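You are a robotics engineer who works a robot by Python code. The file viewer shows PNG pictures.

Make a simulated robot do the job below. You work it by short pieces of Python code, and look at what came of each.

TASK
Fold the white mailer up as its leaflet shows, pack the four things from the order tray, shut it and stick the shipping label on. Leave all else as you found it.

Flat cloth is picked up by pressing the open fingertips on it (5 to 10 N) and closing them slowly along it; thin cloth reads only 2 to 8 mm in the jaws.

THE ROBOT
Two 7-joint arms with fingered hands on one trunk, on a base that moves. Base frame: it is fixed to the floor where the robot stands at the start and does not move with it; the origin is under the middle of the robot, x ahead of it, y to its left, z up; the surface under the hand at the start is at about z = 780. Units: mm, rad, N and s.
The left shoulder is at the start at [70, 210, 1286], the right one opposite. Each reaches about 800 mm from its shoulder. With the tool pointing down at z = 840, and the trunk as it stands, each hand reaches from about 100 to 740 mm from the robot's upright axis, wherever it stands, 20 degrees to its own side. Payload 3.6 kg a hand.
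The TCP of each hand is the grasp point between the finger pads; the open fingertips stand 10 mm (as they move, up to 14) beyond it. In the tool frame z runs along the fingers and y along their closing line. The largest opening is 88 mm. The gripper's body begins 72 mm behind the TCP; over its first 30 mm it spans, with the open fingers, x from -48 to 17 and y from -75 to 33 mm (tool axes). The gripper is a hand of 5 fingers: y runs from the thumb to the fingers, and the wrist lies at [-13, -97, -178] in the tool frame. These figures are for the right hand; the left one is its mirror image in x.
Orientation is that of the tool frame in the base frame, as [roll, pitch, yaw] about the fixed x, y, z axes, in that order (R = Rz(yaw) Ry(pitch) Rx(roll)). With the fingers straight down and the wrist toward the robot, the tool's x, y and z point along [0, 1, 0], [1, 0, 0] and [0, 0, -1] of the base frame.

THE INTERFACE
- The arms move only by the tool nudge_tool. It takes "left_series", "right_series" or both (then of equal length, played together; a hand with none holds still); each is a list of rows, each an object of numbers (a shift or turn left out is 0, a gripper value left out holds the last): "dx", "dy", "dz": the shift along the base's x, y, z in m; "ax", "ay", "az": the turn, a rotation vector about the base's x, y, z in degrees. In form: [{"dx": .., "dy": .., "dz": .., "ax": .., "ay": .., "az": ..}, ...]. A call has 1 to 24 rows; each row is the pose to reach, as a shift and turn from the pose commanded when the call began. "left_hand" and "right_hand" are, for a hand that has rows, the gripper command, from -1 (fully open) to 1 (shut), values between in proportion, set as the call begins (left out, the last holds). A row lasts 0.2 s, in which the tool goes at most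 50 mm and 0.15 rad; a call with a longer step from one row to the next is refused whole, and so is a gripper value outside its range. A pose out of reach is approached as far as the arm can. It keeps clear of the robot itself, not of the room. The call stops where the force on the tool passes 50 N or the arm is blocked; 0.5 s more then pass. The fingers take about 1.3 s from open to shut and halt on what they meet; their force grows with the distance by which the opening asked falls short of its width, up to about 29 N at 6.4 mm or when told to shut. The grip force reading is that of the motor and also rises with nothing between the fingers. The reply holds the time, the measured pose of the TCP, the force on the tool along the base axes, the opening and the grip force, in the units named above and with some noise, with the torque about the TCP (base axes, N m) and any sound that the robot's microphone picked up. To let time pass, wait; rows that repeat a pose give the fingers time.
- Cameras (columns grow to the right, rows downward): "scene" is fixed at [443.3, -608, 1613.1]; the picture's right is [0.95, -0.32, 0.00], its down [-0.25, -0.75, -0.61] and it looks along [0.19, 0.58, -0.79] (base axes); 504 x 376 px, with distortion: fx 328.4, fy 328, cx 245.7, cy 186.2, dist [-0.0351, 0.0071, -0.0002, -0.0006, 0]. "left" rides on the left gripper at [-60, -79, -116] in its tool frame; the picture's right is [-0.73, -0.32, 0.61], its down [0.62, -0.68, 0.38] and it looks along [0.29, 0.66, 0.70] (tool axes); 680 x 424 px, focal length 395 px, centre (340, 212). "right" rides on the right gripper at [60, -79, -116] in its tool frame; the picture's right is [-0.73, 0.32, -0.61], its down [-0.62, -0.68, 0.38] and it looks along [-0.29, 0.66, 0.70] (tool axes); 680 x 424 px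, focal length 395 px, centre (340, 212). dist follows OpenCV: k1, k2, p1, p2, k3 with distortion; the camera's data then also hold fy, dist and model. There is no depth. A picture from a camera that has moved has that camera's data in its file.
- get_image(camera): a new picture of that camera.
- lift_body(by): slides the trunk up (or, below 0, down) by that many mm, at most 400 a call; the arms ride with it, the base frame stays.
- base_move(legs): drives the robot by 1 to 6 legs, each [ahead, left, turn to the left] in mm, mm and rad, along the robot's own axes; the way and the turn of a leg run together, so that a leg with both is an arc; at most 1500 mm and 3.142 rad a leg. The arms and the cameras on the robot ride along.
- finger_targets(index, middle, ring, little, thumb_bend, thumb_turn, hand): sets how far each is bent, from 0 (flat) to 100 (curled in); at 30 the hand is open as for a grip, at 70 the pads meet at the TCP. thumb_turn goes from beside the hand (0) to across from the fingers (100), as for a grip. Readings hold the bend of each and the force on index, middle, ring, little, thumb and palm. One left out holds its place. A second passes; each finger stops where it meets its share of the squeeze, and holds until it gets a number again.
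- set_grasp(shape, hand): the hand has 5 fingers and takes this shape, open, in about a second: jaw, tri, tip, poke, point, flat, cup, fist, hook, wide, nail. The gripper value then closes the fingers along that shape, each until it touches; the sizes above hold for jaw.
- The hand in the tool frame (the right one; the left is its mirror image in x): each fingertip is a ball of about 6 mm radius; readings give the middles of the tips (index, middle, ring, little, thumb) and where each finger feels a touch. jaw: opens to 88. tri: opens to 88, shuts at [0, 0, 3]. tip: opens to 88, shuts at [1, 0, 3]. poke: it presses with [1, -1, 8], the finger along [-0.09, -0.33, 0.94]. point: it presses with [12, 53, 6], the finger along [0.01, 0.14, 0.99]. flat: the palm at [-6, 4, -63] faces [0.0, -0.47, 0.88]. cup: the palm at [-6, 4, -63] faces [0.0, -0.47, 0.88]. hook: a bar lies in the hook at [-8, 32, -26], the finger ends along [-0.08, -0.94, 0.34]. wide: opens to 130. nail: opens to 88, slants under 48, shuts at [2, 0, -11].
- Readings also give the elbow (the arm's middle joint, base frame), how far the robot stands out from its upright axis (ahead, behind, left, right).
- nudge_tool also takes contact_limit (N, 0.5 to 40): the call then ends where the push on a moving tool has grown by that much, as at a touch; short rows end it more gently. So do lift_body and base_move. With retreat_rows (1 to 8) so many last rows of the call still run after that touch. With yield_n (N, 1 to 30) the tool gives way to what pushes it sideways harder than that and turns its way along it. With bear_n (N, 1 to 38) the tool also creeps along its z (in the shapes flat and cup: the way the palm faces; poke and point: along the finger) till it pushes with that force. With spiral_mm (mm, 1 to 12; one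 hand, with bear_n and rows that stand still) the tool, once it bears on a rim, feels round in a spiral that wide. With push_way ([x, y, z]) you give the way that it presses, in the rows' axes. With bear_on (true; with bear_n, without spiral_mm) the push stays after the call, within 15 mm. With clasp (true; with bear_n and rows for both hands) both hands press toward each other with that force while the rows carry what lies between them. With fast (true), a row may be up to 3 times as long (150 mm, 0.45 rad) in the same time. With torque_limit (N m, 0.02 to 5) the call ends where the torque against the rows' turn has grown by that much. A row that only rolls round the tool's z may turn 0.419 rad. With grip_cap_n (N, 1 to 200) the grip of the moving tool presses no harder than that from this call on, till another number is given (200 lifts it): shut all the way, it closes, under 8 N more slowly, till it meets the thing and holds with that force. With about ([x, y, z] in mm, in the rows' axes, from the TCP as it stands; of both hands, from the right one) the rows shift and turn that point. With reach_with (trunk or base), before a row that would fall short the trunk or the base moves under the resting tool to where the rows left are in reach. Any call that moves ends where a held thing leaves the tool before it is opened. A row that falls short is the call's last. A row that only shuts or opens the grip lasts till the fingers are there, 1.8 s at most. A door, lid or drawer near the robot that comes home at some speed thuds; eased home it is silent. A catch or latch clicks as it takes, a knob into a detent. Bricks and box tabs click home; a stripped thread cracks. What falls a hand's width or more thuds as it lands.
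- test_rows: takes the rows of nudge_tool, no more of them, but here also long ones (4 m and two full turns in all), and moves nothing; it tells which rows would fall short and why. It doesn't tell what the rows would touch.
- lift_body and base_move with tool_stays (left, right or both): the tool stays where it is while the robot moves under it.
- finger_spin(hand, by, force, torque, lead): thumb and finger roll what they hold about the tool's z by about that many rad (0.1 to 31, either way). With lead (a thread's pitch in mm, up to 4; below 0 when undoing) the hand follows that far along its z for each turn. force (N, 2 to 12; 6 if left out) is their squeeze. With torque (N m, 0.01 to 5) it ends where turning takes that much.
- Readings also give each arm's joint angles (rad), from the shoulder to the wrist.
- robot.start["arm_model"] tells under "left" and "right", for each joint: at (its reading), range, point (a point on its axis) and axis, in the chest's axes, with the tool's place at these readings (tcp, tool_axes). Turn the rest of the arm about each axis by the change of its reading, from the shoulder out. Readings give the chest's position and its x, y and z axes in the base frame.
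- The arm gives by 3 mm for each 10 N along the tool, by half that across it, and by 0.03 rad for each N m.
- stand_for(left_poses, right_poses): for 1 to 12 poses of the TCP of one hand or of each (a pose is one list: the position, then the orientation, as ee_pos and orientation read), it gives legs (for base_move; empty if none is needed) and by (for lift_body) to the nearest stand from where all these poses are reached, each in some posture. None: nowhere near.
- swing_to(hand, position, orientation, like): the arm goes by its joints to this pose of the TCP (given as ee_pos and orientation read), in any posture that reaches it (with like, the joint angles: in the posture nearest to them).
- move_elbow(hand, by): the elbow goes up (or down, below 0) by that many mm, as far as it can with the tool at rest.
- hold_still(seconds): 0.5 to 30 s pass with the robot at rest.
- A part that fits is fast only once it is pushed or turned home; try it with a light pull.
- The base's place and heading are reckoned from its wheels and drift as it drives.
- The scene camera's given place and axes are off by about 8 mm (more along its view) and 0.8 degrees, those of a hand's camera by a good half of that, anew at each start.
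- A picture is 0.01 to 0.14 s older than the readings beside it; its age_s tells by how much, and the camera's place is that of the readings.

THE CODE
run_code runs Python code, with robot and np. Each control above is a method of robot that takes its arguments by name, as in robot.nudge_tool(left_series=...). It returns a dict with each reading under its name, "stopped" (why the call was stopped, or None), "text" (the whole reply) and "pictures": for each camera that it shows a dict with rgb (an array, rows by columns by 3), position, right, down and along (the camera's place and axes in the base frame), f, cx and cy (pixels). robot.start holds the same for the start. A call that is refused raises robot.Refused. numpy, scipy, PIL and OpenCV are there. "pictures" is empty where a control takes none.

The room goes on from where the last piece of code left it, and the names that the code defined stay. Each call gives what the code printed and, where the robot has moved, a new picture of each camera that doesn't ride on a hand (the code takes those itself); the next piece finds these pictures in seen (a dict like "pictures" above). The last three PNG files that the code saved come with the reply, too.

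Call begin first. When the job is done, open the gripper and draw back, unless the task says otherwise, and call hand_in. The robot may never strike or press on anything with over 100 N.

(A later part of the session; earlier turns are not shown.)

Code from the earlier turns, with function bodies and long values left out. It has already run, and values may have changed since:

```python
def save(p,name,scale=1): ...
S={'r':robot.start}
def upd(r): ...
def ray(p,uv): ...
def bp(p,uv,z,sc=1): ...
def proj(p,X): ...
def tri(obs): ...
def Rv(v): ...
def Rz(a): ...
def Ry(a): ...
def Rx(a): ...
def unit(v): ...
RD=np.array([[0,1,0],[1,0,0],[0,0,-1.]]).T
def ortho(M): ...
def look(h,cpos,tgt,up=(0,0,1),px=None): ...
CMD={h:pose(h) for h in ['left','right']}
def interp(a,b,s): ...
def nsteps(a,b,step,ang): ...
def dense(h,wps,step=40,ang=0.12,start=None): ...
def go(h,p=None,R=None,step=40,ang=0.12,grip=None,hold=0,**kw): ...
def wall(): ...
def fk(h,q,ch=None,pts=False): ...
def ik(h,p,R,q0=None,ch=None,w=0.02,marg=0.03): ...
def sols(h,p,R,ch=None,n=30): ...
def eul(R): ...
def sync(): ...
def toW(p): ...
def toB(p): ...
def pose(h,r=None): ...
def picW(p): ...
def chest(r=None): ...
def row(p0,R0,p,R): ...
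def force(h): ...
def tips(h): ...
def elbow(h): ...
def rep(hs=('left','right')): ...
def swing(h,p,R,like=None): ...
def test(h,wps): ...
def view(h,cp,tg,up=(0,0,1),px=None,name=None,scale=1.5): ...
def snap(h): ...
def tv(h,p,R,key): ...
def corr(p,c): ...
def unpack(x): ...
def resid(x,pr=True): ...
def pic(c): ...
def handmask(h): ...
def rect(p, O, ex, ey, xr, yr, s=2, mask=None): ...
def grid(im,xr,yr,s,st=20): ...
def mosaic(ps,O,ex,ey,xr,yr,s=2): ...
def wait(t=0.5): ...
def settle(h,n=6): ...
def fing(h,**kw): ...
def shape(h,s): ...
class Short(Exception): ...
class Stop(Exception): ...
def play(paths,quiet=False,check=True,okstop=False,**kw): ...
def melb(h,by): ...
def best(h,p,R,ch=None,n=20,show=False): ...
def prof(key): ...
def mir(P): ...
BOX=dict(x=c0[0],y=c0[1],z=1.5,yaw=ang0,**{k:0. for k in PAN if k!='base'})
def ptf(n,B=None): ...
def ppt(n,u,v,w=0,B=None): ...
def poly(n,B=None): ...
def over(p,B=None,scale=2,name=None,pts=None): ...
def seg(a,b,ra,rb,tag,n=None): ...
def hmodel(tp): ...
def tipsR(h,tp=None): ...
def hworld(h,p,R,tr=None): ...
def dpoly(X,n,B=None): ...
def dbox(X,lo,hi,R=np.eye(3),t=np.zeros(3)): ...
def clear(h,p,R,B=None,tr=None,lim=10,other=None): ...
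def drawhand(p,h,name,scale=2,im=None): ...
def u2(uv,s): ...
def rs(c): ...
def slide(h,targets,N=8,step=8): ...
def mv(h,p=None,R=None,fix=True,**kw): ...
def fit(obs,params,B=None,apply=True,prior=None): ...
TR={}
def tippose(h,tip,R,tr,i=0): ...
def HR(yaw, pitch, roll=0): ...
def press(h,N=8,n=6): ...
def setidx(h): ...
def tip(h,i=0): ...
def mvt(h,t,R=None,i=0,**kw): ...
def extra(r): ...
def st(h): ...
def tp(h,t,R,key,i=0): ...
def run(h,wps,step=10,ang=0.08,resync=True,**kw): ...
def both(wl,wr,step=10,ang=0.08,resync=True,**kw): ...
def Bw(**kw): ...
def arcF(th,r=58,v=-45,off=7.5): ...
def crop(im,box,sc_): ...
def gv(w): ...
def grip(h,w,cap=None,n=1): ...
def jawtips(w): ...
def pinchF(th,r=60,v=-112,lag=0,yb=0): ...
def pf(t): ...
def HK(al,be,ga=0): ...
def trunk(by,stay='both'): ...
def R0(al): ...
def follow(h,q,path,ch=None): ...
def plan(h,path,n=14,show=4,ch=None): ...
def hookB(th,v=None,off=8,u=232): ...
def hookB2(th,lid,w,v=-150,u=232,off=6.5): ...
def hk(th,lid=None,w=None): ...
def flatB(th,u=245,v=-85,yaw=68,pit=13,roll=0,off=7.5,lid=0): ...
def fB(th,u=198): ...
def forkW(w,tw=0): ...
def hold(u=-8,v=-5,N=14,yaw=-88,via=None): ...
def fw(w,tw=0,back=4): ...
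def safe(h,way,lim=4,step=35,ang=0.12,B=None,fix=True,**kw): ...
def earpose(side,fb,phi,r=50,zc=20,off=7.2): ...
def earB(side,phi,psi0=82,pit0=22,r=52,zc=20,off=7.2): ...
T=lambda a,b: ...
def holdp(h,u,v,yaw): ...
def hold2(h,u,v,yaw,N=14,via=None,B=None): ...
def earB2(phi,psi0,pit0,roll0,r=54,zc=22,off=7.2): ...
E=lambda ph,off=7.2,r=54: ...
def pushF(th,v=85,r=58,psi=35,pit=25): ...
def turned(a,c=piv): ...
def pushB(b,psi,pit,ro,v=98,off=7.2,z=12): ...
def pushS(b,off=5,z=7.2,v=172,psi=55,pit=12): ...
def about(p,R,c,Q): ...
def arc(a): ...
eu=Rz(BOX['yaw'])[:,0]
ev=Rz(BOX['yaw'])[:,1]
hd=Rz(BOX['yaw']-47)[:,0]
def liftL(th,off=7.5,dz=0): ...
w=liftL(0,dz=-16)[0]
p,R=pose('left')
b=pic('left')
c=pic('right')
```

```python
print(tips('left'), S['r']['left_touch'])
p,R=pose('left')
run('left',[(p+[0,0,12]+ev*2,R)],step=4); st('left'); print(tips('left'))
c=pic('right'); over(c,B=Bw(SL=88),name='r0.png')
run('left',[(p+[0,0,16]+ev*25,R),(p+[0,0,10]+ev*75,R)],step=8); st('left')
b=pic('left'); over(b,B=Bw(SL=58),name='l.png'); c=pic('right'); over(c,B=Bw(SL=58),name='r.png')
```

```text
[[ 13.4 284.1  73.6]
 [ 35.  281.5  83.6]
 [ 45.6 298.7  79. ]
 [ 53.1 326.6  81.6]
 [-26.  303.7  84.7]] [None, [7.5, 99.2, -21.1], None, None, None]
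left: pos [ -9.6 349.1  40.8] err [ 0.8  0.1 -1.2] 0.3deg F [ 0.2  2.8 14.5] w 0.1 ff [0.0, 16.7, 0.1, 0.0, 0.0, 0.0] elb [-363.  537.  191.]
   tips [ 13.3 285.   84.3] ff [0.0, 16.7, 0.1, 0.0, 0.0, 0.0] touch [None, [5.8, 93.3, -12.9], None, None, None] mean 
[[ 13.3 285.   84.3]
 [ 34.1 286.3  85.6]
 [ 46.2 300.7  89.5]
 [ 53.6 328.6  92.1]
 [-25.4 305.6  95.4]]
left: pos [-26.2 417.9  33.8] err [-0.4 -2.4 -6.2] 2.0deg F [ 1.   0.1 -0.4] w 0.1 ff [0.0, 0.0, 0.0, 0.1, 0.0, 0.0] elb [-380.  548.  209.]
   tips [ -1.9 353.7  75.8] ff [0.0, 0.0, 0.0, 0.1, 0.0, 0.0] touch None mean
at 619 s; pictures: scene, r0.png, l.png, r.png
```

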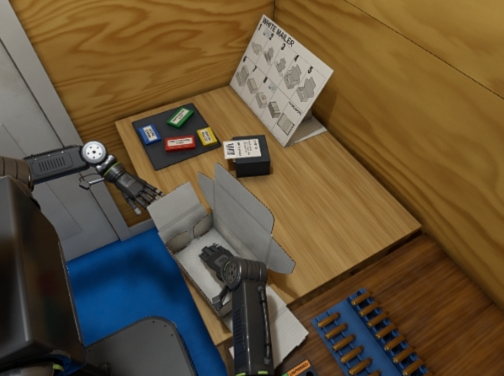

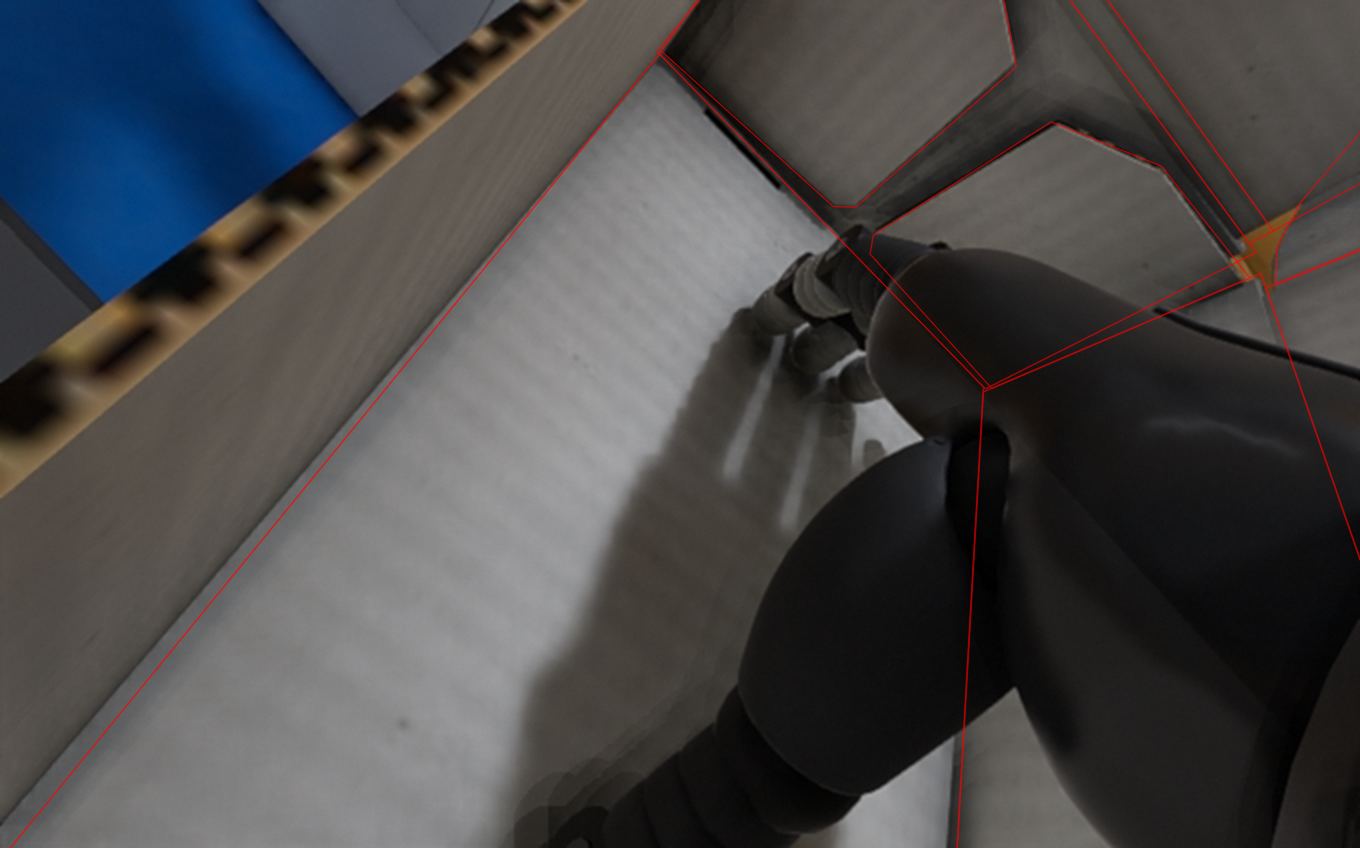

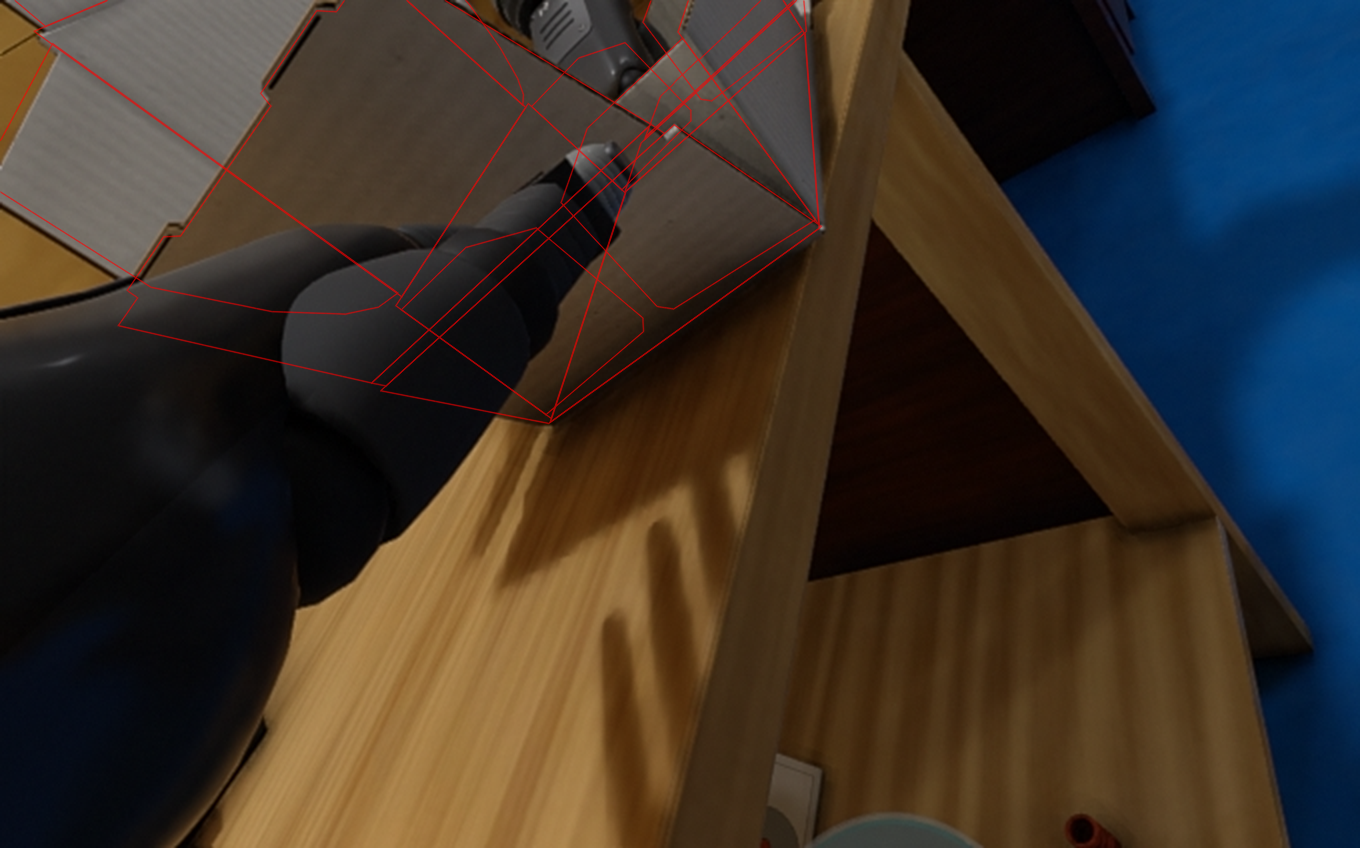

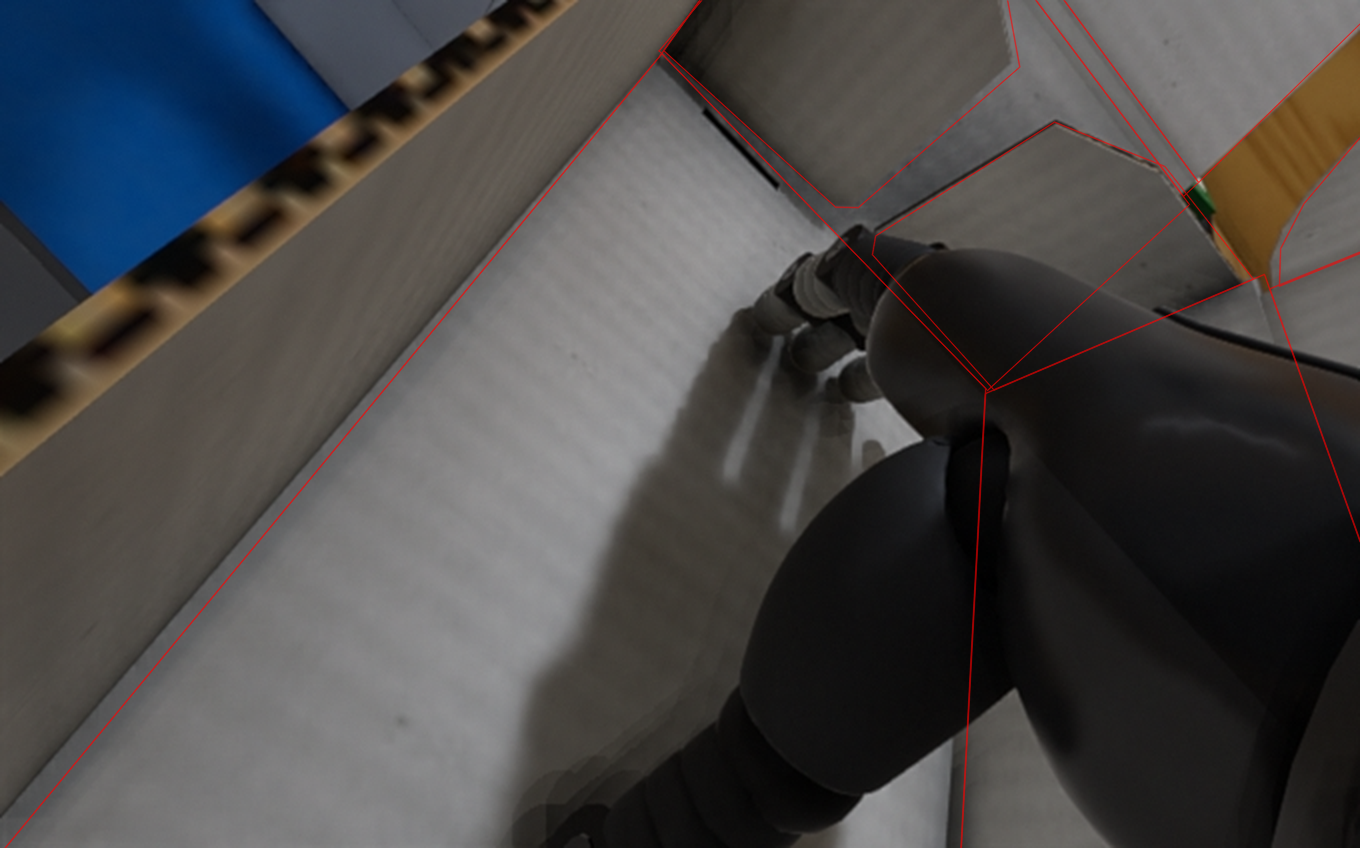

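```python
BOX['SL']=58; BOX['F']=84
p,R=pose('left')
safe('left',[(p+[-20,40,40],R)],fix=False); shape('left','point')
def pushF2(b,th,v=80,r=56,psi=35,pit=25):
    bb=dict(b); bb['F']=th
    t=ppt('F',-71.5-r,v,-7.2,bb); return tp('left',t,Rz(b['yaw'])@Rz(-psi)@Ry(-pit)@RD,'point')
piv=tips('right')[4].copy(); print(piv)
w0=pushF2(BOX,68,psi=50)
path=[(w0[0]+[-10,50,60],w0[1]),w0]+[pushF2(turned(-a,piv),92,psi=50-a*0.7) for a in (0,5,10,15,20)]
oth=hworld('right',*pose('right'))
print([clear('left',*w,B=b,lim=8) for w,b in zip(path,[BOX,BOX]+[dict(turned(-a,piv),F=92) for a in (0,5,10,15,20)])])
print(S['r']['left_joint angles']); CMD['left']=pose('left'); test('left',path)
o=plan('left',path)
```

```text
left: pos [-48.1 458.2  74.9] err [-1.9  0.3  1.1] 0.1deg F [-1.3 -0.2  0.1] w 0.1 ff [0.1, 0.0, 0.0, 0.1, 0.0, 0.1] elb [-398.  551.  230.]
[93.4 78.   7.1]
[{}, {}, {'F': ('indexT', 0.3), 'SL': ('little1', 3.4), 'PL': ('little1', 4.5), 'IL': ('little1', 4.5)}, {'F': ('indexT', 0.4), 'SL': ('little1', 6.3)}, {'F': ('indexT', 0.4)}, {'F': ('indexT', 0.4)}, {'F': ('indexT', 0.5)}]
[-0.873, 0.705, 0.717, 2.117, 1.901, -1.229, -1.34]
left hand would fall short: row 1, 2 (row 1: joint 4 at its end (1 is at the shoulder); short by 47.0 mm and 0.14 rad; another posture of the arm reaches the last pose; with reach_with the robot looks for a place from which the rows are in reach)
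at 622 s; pictures: scene
```

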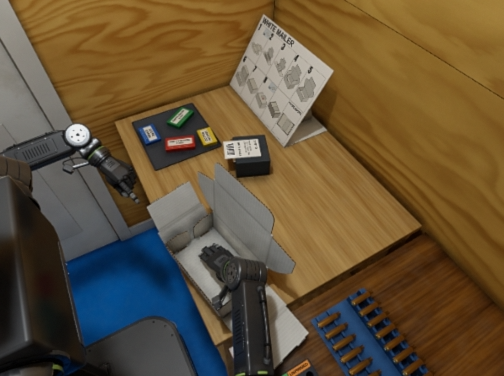

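```python
def PF(a,th=92): return pushF2(turned(-a,piv),th,psi=45-a*0.3,pit=52-a*0.8)
w0=PF(0,68)
path=[(w0[0]+[-10,60,15],w0[1]),w0]+[PF(a) for a in (0,5,10,15,20)]
print([clear('left',*w,B=b,lim=8) for w,b in zip(path,[BOX,BOX]+[dict(turned(-a,piv),F=92) for a in (0,5,10,15,20)])])
CMD['left']=pose('left'); test('left',path)
o=plan('left',path)
```

```text
[{}, {}, {'F': ('indexT', 0.7)}, {'F': ('indexT', 0.7)}, {'F': ('indexT', 0.6)}, {'F': ('indexT', 0.6)}, {'F': ('indexT', 0.6)}]
every row is in reach
0.33 [-0.1, 1.3, -1.3, 2.1, 1.2, 1.1, -0.7] [0.2, 1.3, -1.2, 2.2, 1.4, 0.4, -0.6] [-251.  623.  276.]
0.33 [-0.2, 1.3, -1.3, 2.1, 1.2, 1.0, -0.7] [0.1, 1.3, -1.1, 2.2, 1.4, 0.3, -0.6] [-257.  623.  275.]
0.33 [-0.4, 1.3, -1.1, 2.1, 1.1, 1.0, -0.7] [-0.0, 1.3, -0.9, 2.2, 1.3, 0.3, -0.6] [-272.  621.  273.]
0.33 [-0.1, 1.3, -1.3, 2.1, -2.0, -1.1, 2.4] [0.2, 1.3, -1.2, 2.2, -1.7, -0.4, 2.5] [-252.  623.  275.]
at 622 s; pictures: scene
```

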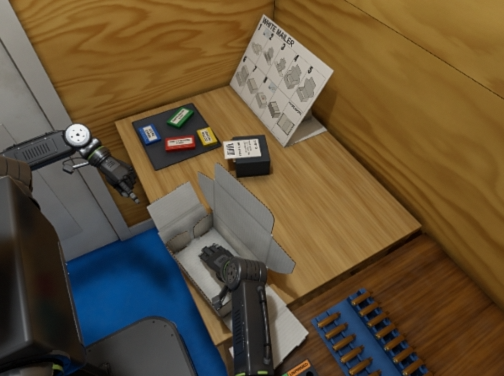

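```python
safe('left',path[:2],lim=3)
print(S['r']['left_joint angles'])
sync(); pr,Rr=pose('right'); tilt=Rv(eu*1.8)
A=[0,2,4,6,8,10]
both([PF(0,82)]+[PF(a,91) for a in A],[about(pr,Rr,piv,tilt)]+[about(pr,Rr,piv,Rz(-a)@tilt) for a in A],step=5,ang=0.03,resync=False); wait(0.5); st('left'); st('right')
c=pic('right'); over(c,B=dict(turned(-10,piv),F=90),name='r.png'); b=pic('left'); over(b,B=dict(turned(-10,piv),F=90),name='l.png')
```

```text
left: pos [-50.1 249.6   9.5] err [ 0.3 -1.1 -0.2] 0.2deg F [-0.2  0.1  0.4] w 80.7 ff [0.1, 0.0, 0.0, 0.1, 0.1, 0.0] elb [-470.  365.  179.]
[-0.929, 0.077, 0.072, 2.107, 2.175, -0.682, -2.183]
left: pos [ -3.6 275.2  21.8] err [-1.1 -1.3  0.2] 0.3deg F [-1.3 -1.   0.2] w 80.7 ff [1.6, 0.0, 0.0, 0.1, 0.0, 0.0] elb [-410.  483.  178.]
right: pos [ 91.4 148.1  -4.2] err [-0.3 -1.3 -1.4] 1.6deg F [1.7 1.6 9. ] w 129.6 ff [0.0, 0.0, 0.0, 0.0, 8.6, 0.0] elb [ -43. -205.  191.]
   tips [ 17.9 242.8  59.2] ff [1.8, 0.0, 0.1, 0.1, 0.0, 0.1] touch [[-8.9, 58.4, 3.4], None, None, None, None] mean [-1.6 -0.5  0.6]
   tips [ 84.5 218.5  10.7] ff [0.1, 0.1, 0.0, 0.0, 9.0, 0.0] touch [None, None, None, None, [0.7, -71.1, -9.3]] mean [1.4 0.5 9. ]
at 629 s; pictures: scene, r.png, l.png
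```

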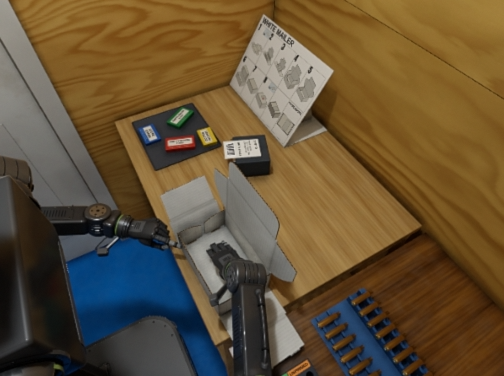

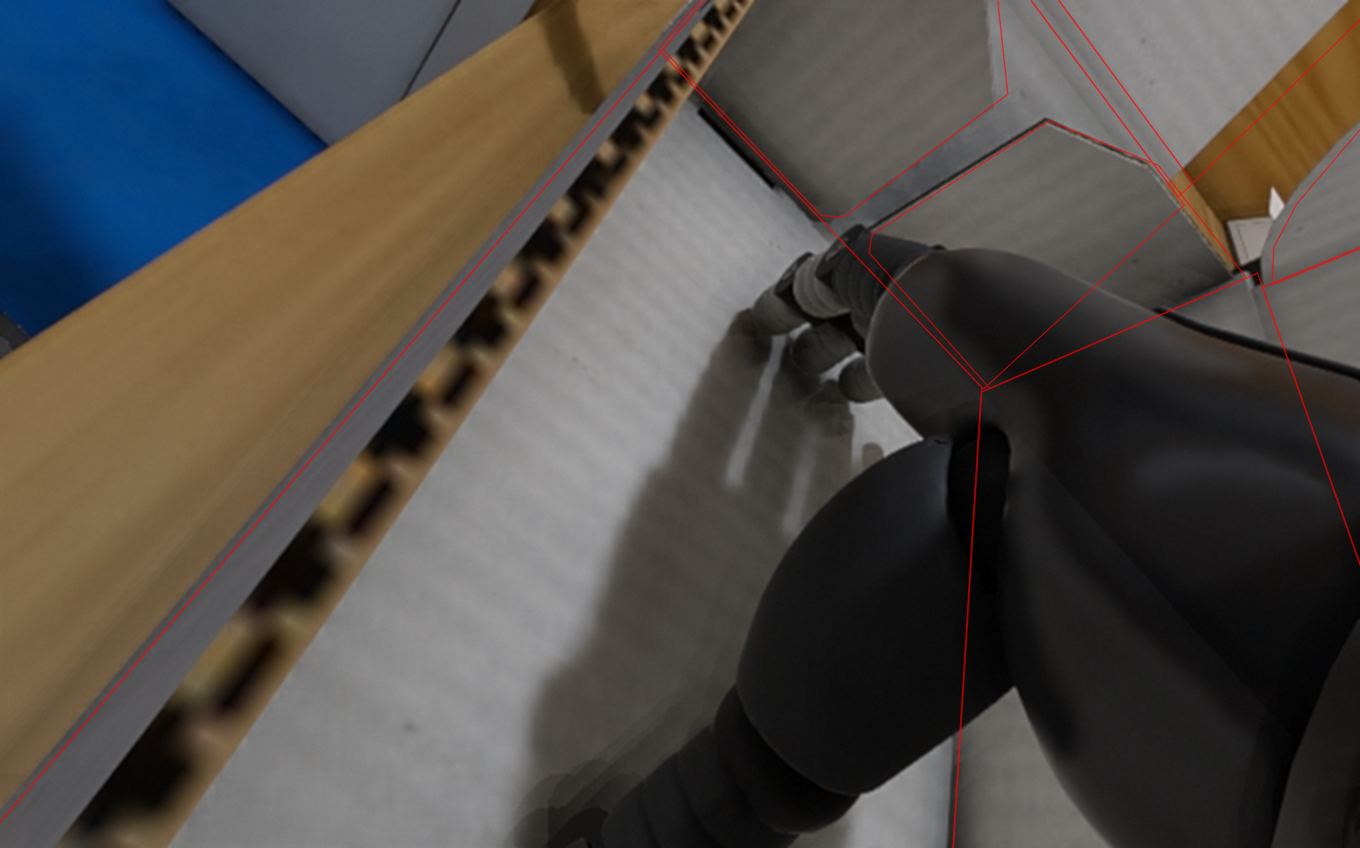

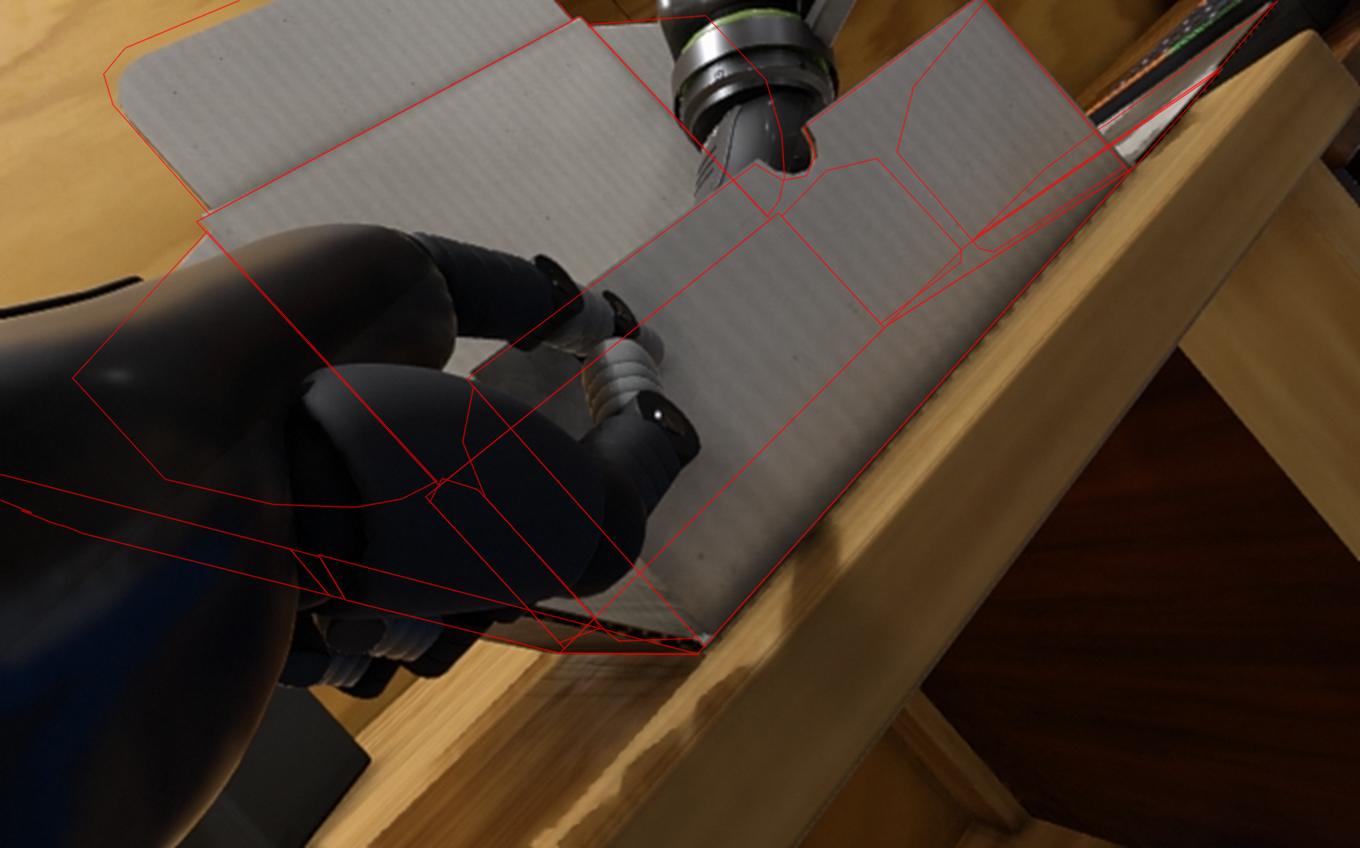

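```python
A=[12,14,16,18,20]
both([PF(a,91) for a in A],[about(pr,Rr,piv,Rz(-a)@tilt) for a in A],step=5,ang=0.03,resync=False); wait(0.5); st('left'); st('right')
BOX.update(turned(-20,piv)); BOX['F']=87; eu=Rz(BOX['yaw'])[:,0]; ev=Rz(BOX['yaw'])[:,1]
p,R=pose('left'); run('left',[(p-eu*22,R)],step=6)
PA=pic('left'); over(PA,name='l.png'); PC=pic('right'); over(PC,name='r.png')
p,R=pose('right'); run('right',[(p+[0,0,25],R)],step=8)
print(clear('right',*pose('right'),lim=12)); over(pic('scene'),scale=2.5,name='sc.png')
```

```text
left: pos [ 27.  293.2  26.6] err [-1.3  0.6 -0.7] 0.3deg F [-0.5  0.5  0.7] w 80.7 ff [1.8, 0.0, 0.0, 0.1, 0.0, 0.0] elb [-326.  576.  215.]
right: pos [105.2 146.7  -2.7] err [ 1.  -1.9  0.1] 1.6deg F [ 0.8 -1.5  9.6] w 130.0 ff [0.1, 0.1, 0.0, 0.0, 9.6, 0.1] elb [ -49. -212.  186.]
   tips [ 47.1 255.7  56.8] ff [1.5, 0.0, 0.1, 0.1, 0.0, 0.0] touch [[-8.4, 56.6, 5.0], None, None, None, None] mean [-2.1  0.5 -0.2]
   tips [110.6 217.2  12.6] ff [0.0, 0.0, 0.0, 0.0, 9.5, 0.1] touch [None, None, None, None, [0.3, -71.0, -8.8]] mean [ 1.7 -0.8  9.6]
left: pos [  6. 295.  29.] err [ 0.8 -1.4  2.2] 0.4deg F [-0.1  0.7 -0.3] w 80.7 ff [0.0, 0.0, 0.1, 0.1, 0.0, 0.0] elb [-348.  569.  220.]
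right: pos [104.  147.1  16. ] err [-1.1  0.3 -6.4] 0.7deg F [ 0.2 -0.5 -0.5] w 129.9 ff [0.0, 0.2, 0.1, 0.0, 0.0, 0.0] elb [ -45. -212.  189.]
{}
at 636 s; pictures: scene, l.png, r.png, sc.png
```

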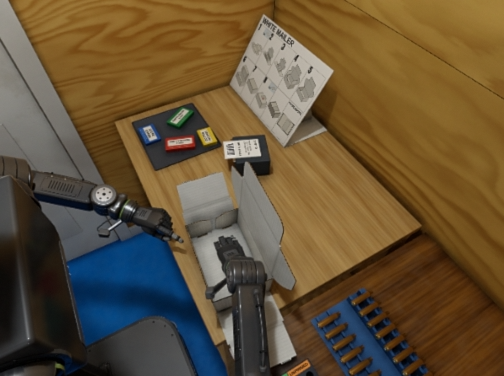

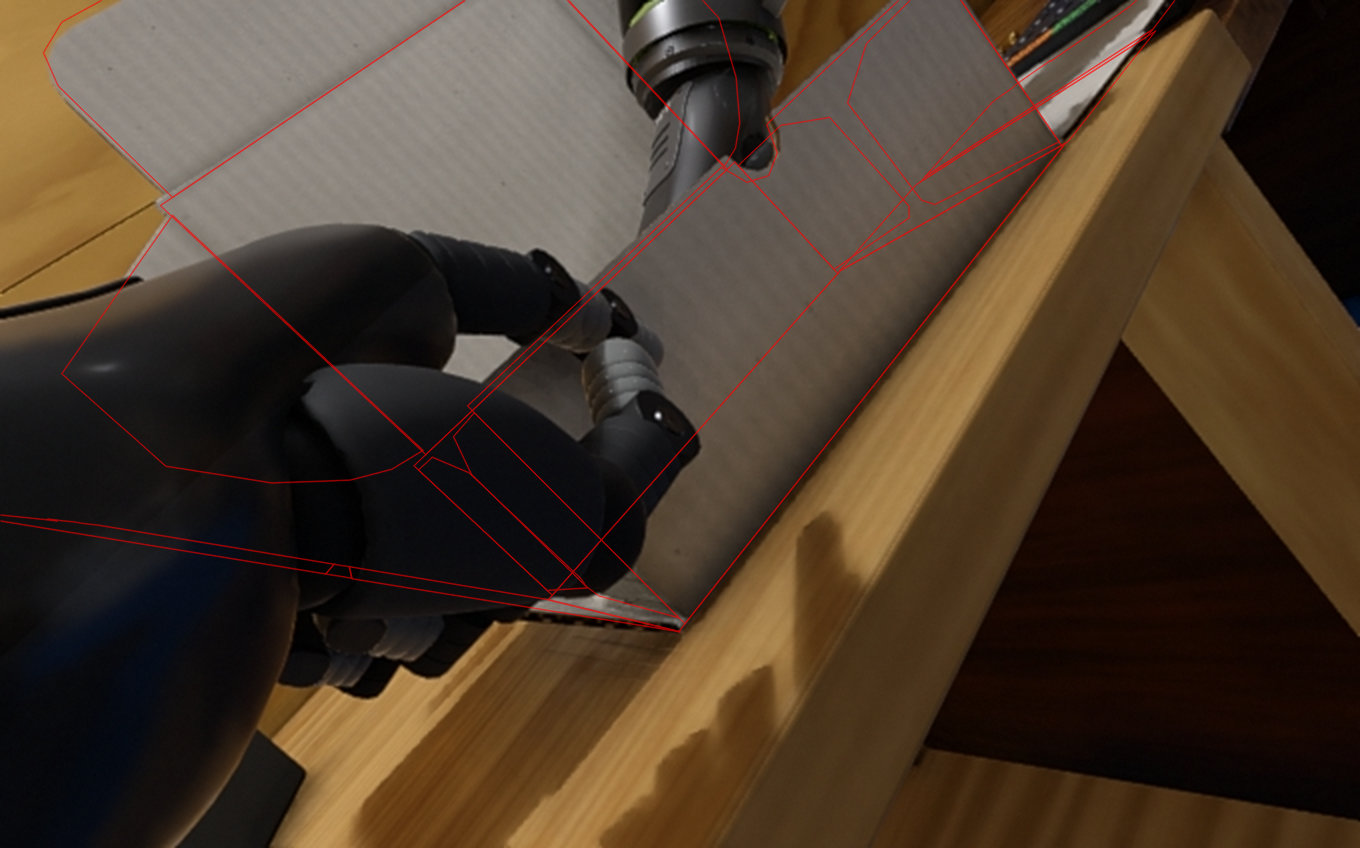

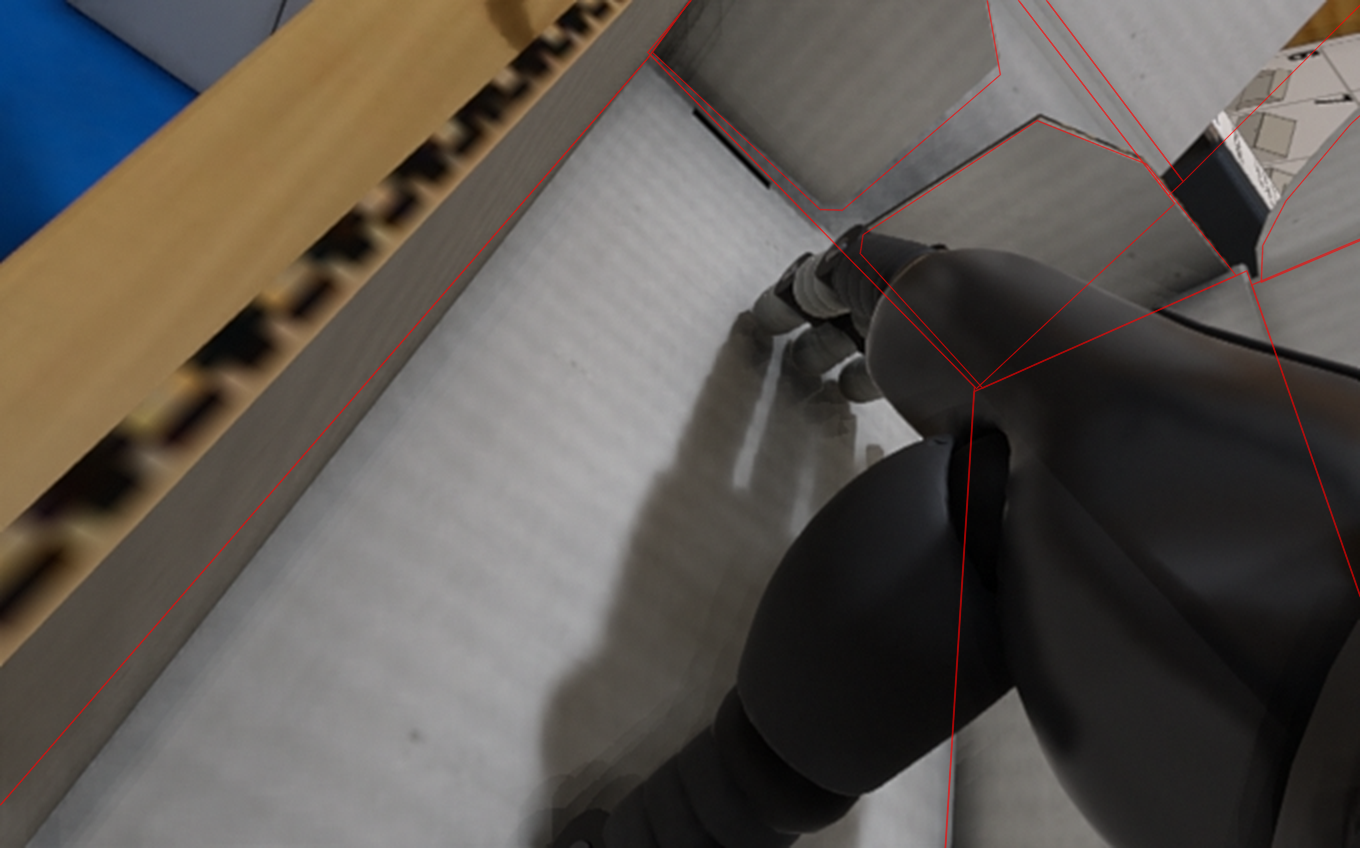

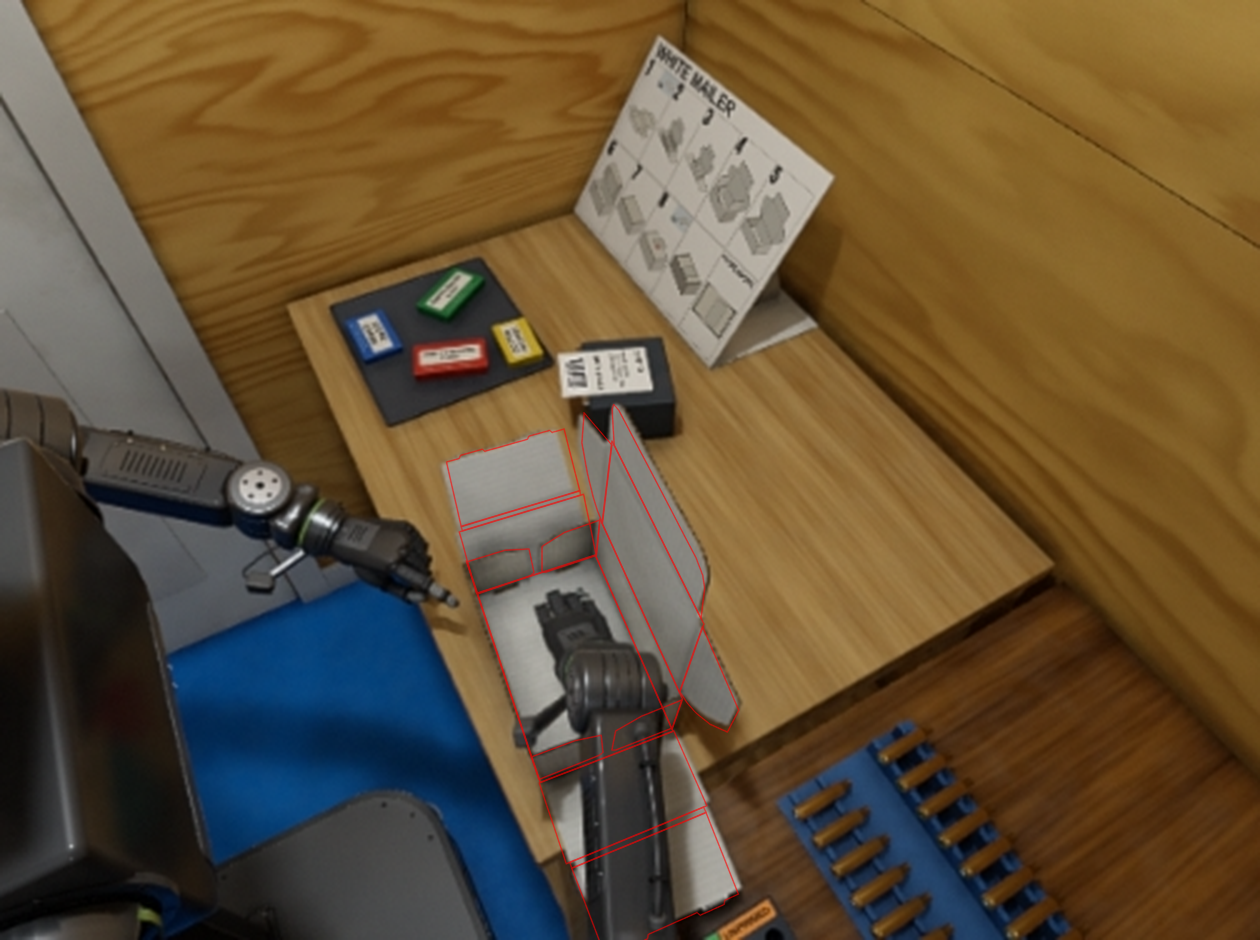

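```python
BOX['SL']=56
p,R=pose('right')
safe('right',[(p+[-5,0,115],R),(np.array([40,-70,130.]),Rz(60)@Ry(-25)@RD)],lim=3,fix=False)
shape('right','flat')
p,R=pose('left')
Rh=Rz(BOX['yaw']-88)@RD
ph=ppt('base',-10,40); ph[2]=6
way=[(p+[-15,30,50],Rz(-50)@Ry(-40)@RD),(np.array([20,300,150.]),Rz(-70)@Ry(-25)@RD),(ph+[-10,0,150],Rh)]
CMD['left']=pose('left'); print([c for c in (clear('left',*w,lim=8) for w in dense('left',way,12)) if c]); test('left',way+[(ph+[0,0,60],Rh),(ph,Rh)])
print(clear('left',ph,Rh,tr=TR['jaw'],lim=15)); o=plan('left',[(ph+[-10,0,150],Rh),(ph+[0,0,60],Rh),(ph,Rh)]); print(S['r']['left_joint angles'])
```

```text
right: pos [ 38.8 -70.7 133.9] err [-1.2 -0.7  3.9] 0.1deg F [-0.4 -0.1 -0.7] w 130.1 ff [0.1, 0.1, 0.0, 0.0, 0.0, 0.0] elb [-231. -394.  382.]
[]
every row is in reach
{'base': ('middleT', -6.0), 'eFL': ('thumb2', 12.4), 'table': ('middleT', -4.4)}
0.66 [1.6, 0.9, -1.8, 2.0, -1.2, 0.9, 2.4] [1.3, 0.8, -1.8, 1.7, -1.3, 0.7, 2.2] [-24. 547. 383.]
0.6 [1.5, 0.9, -1.6, 2.0, -1.3, 0.9, 2.5] [1.2, 0.8, -1.7, 1.7, -1.4, 0.7, 2.2] [-26. 549. 365.]
0.49 [1.3, 0.9, -1.4, 2.0, -1.4, 1.0, 2.5] [1.1, 0.8, -1.6, 1.7, -1.5, 0.8, 2.2] [-31. 548. 335.]
0.35 [1.1, 0.8, -1.2, 2.0, -1.5, 1.2, 2.5] [0.9, 0.8, -1.3, 1.7, -1.6, 1.0, 2.2] [-37. 541. 296.]
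[-0.724, 0.88, -0.084, 2.22, 2.042, -0.237, -1.543]
at 641 s; pictures: scene
```

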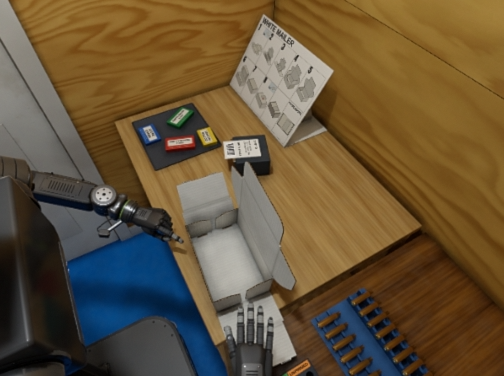

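```python
safe('left',way,lim=4); print(S['r']['left_joint angles'])
shape('left','jaw'); print(tipsR('left').round(1))
PA=pic('left'); over(PA,name='l.png'); PC=pic('right'); over(PC,name='r.png')
```

```text
left: pos [100.2 204.  156.8] err [-0.6 -0.3  0.8] 0.3deg F [-0.5 -1.2  0.3] w 80.7 ff [0.0, 0.0, 0.1, 0.0, 0.0, 0.0] elb [-12. 512. 494.]
[-1.054, 2.459, 0.744, 2.019, 2.447, -0.511, -1.079]
[[  5.3  49.    2. ]
 [-10.5  50.2   2.8]
 [-23.2  50.    1.8]
 [-36.1  48.2 -15.8]
 [ -0.4 -51.3   0.8]]
at 647 s; pictures: scene, l.png, r.png
```

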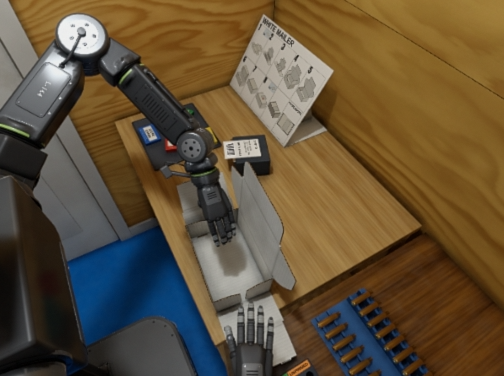

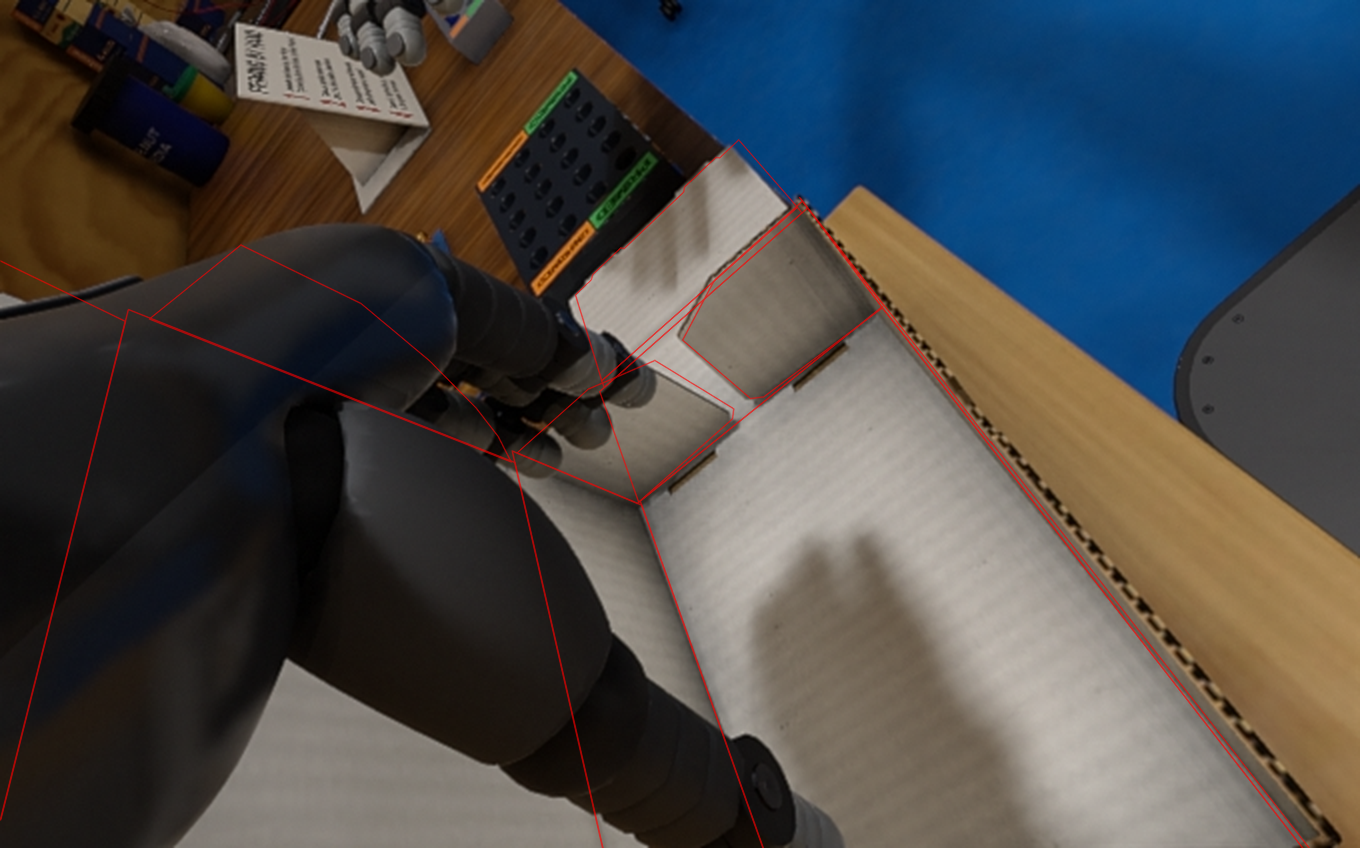

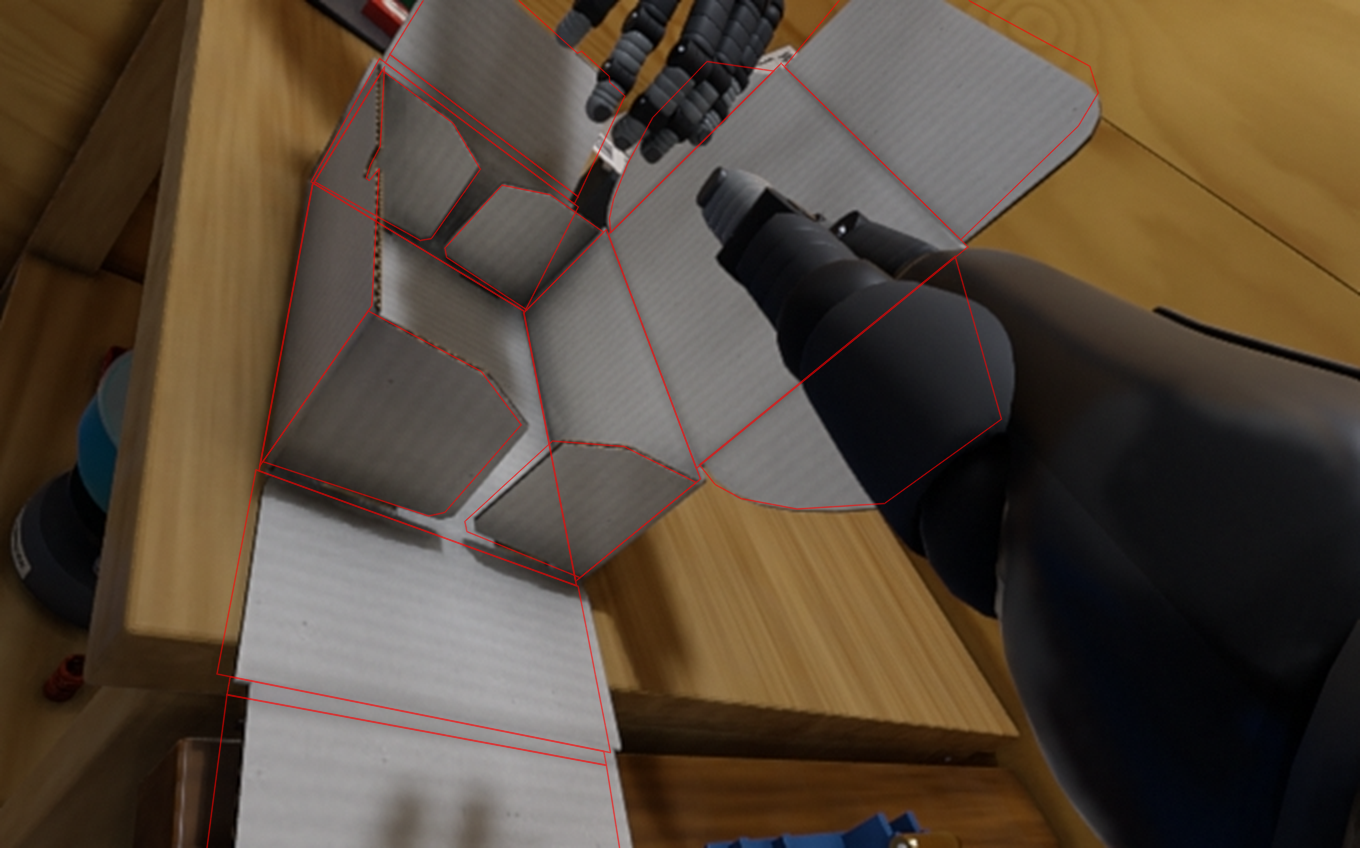

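```python
fit([(PC,2,[('SR',-72.5,-192,(234,681)),('SR',72.5,-192,(620,750)),('F',-71.5,-110,(264,466)),('F',-149,-110,(377,313)),('F',-149,110,(380,62)),('F',-71.5,110,(313,182)),('B',150,-110,(702,481)),('B',150,110,(606,231)),('lid',289.5,-103.5,(966,246)),('lid',289.5,103.5,(783,66)),('eFR',-130.8,-177.5,(527,426)),('eBR',131.5,-177.5,(566,441)),('eBR',79,-177.5,(475,519)),('eFL',-130.8,177.5,(479,167)),('eBL',131.5,177.5,(504,185)),('wR',211.5,-171,(880,510))]),
 (PA,2,[('IR',-66,-274,(733,145)),('IR',66,-274,(570,302)),('F',-149,-110,(800,198)),('eFR',-130.8,-177.5,(679,337))])],['x','y','yaw','F','B','lid','eFR','eBR','eFL','eBL'])
print('bench corner',bp(PC,(180,740),-27,2),bp(PC,(175,845),-27,2),'table corner',bp(PC,(128,632),1,2),bp(PA,(862,186),1,2),'bench edge',bp(PA,(560,0),-27,2),bp(PA,(715,135),-27,2))
print('block',bp(PA,(575,68),8,2),bp(PA,(655,158),8,2),bp(PA,(537,297),8,2))
eu=Rz(BOX['yaw'])[:,0]; ev=Rz(BOX['yaw'])[:,1]
over(PA,name='l.png'); over(PC,name='r.png')
```

```text
{'x': 116.4, 'y': 163.6, 'yaw': -7.0, 'F': 85.8, 'B': 85.5, 'lid': 1.9, 'eFR': 88.4, 'eBR': 89.0, 'eFL': 92.8, 'eBL': 93.4} res [1.9 1.6 2.3 2.6 1.  1.6 2.3 1.  1.9 2.6 0.3 0.8 0.6 0.1 0.8 5.5 1.1 0.4 2.  1.4]
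bench corner [ 20.6 -20.7 -27. ] [ 20.8 -49.6 -27. ] table corner [-4.6 -6.5  1. ] [-6.3 -0.4  1. ] bench edge [  11.  -509.4  -27. ] [  15.2 -163.8  -27. ]
block [  46.5 -308.8    8. ] [  51.7 -141.8    8. ] [ 163.4 -137.8    8. ]
at 647 s; pictures: l.png, r.png
```

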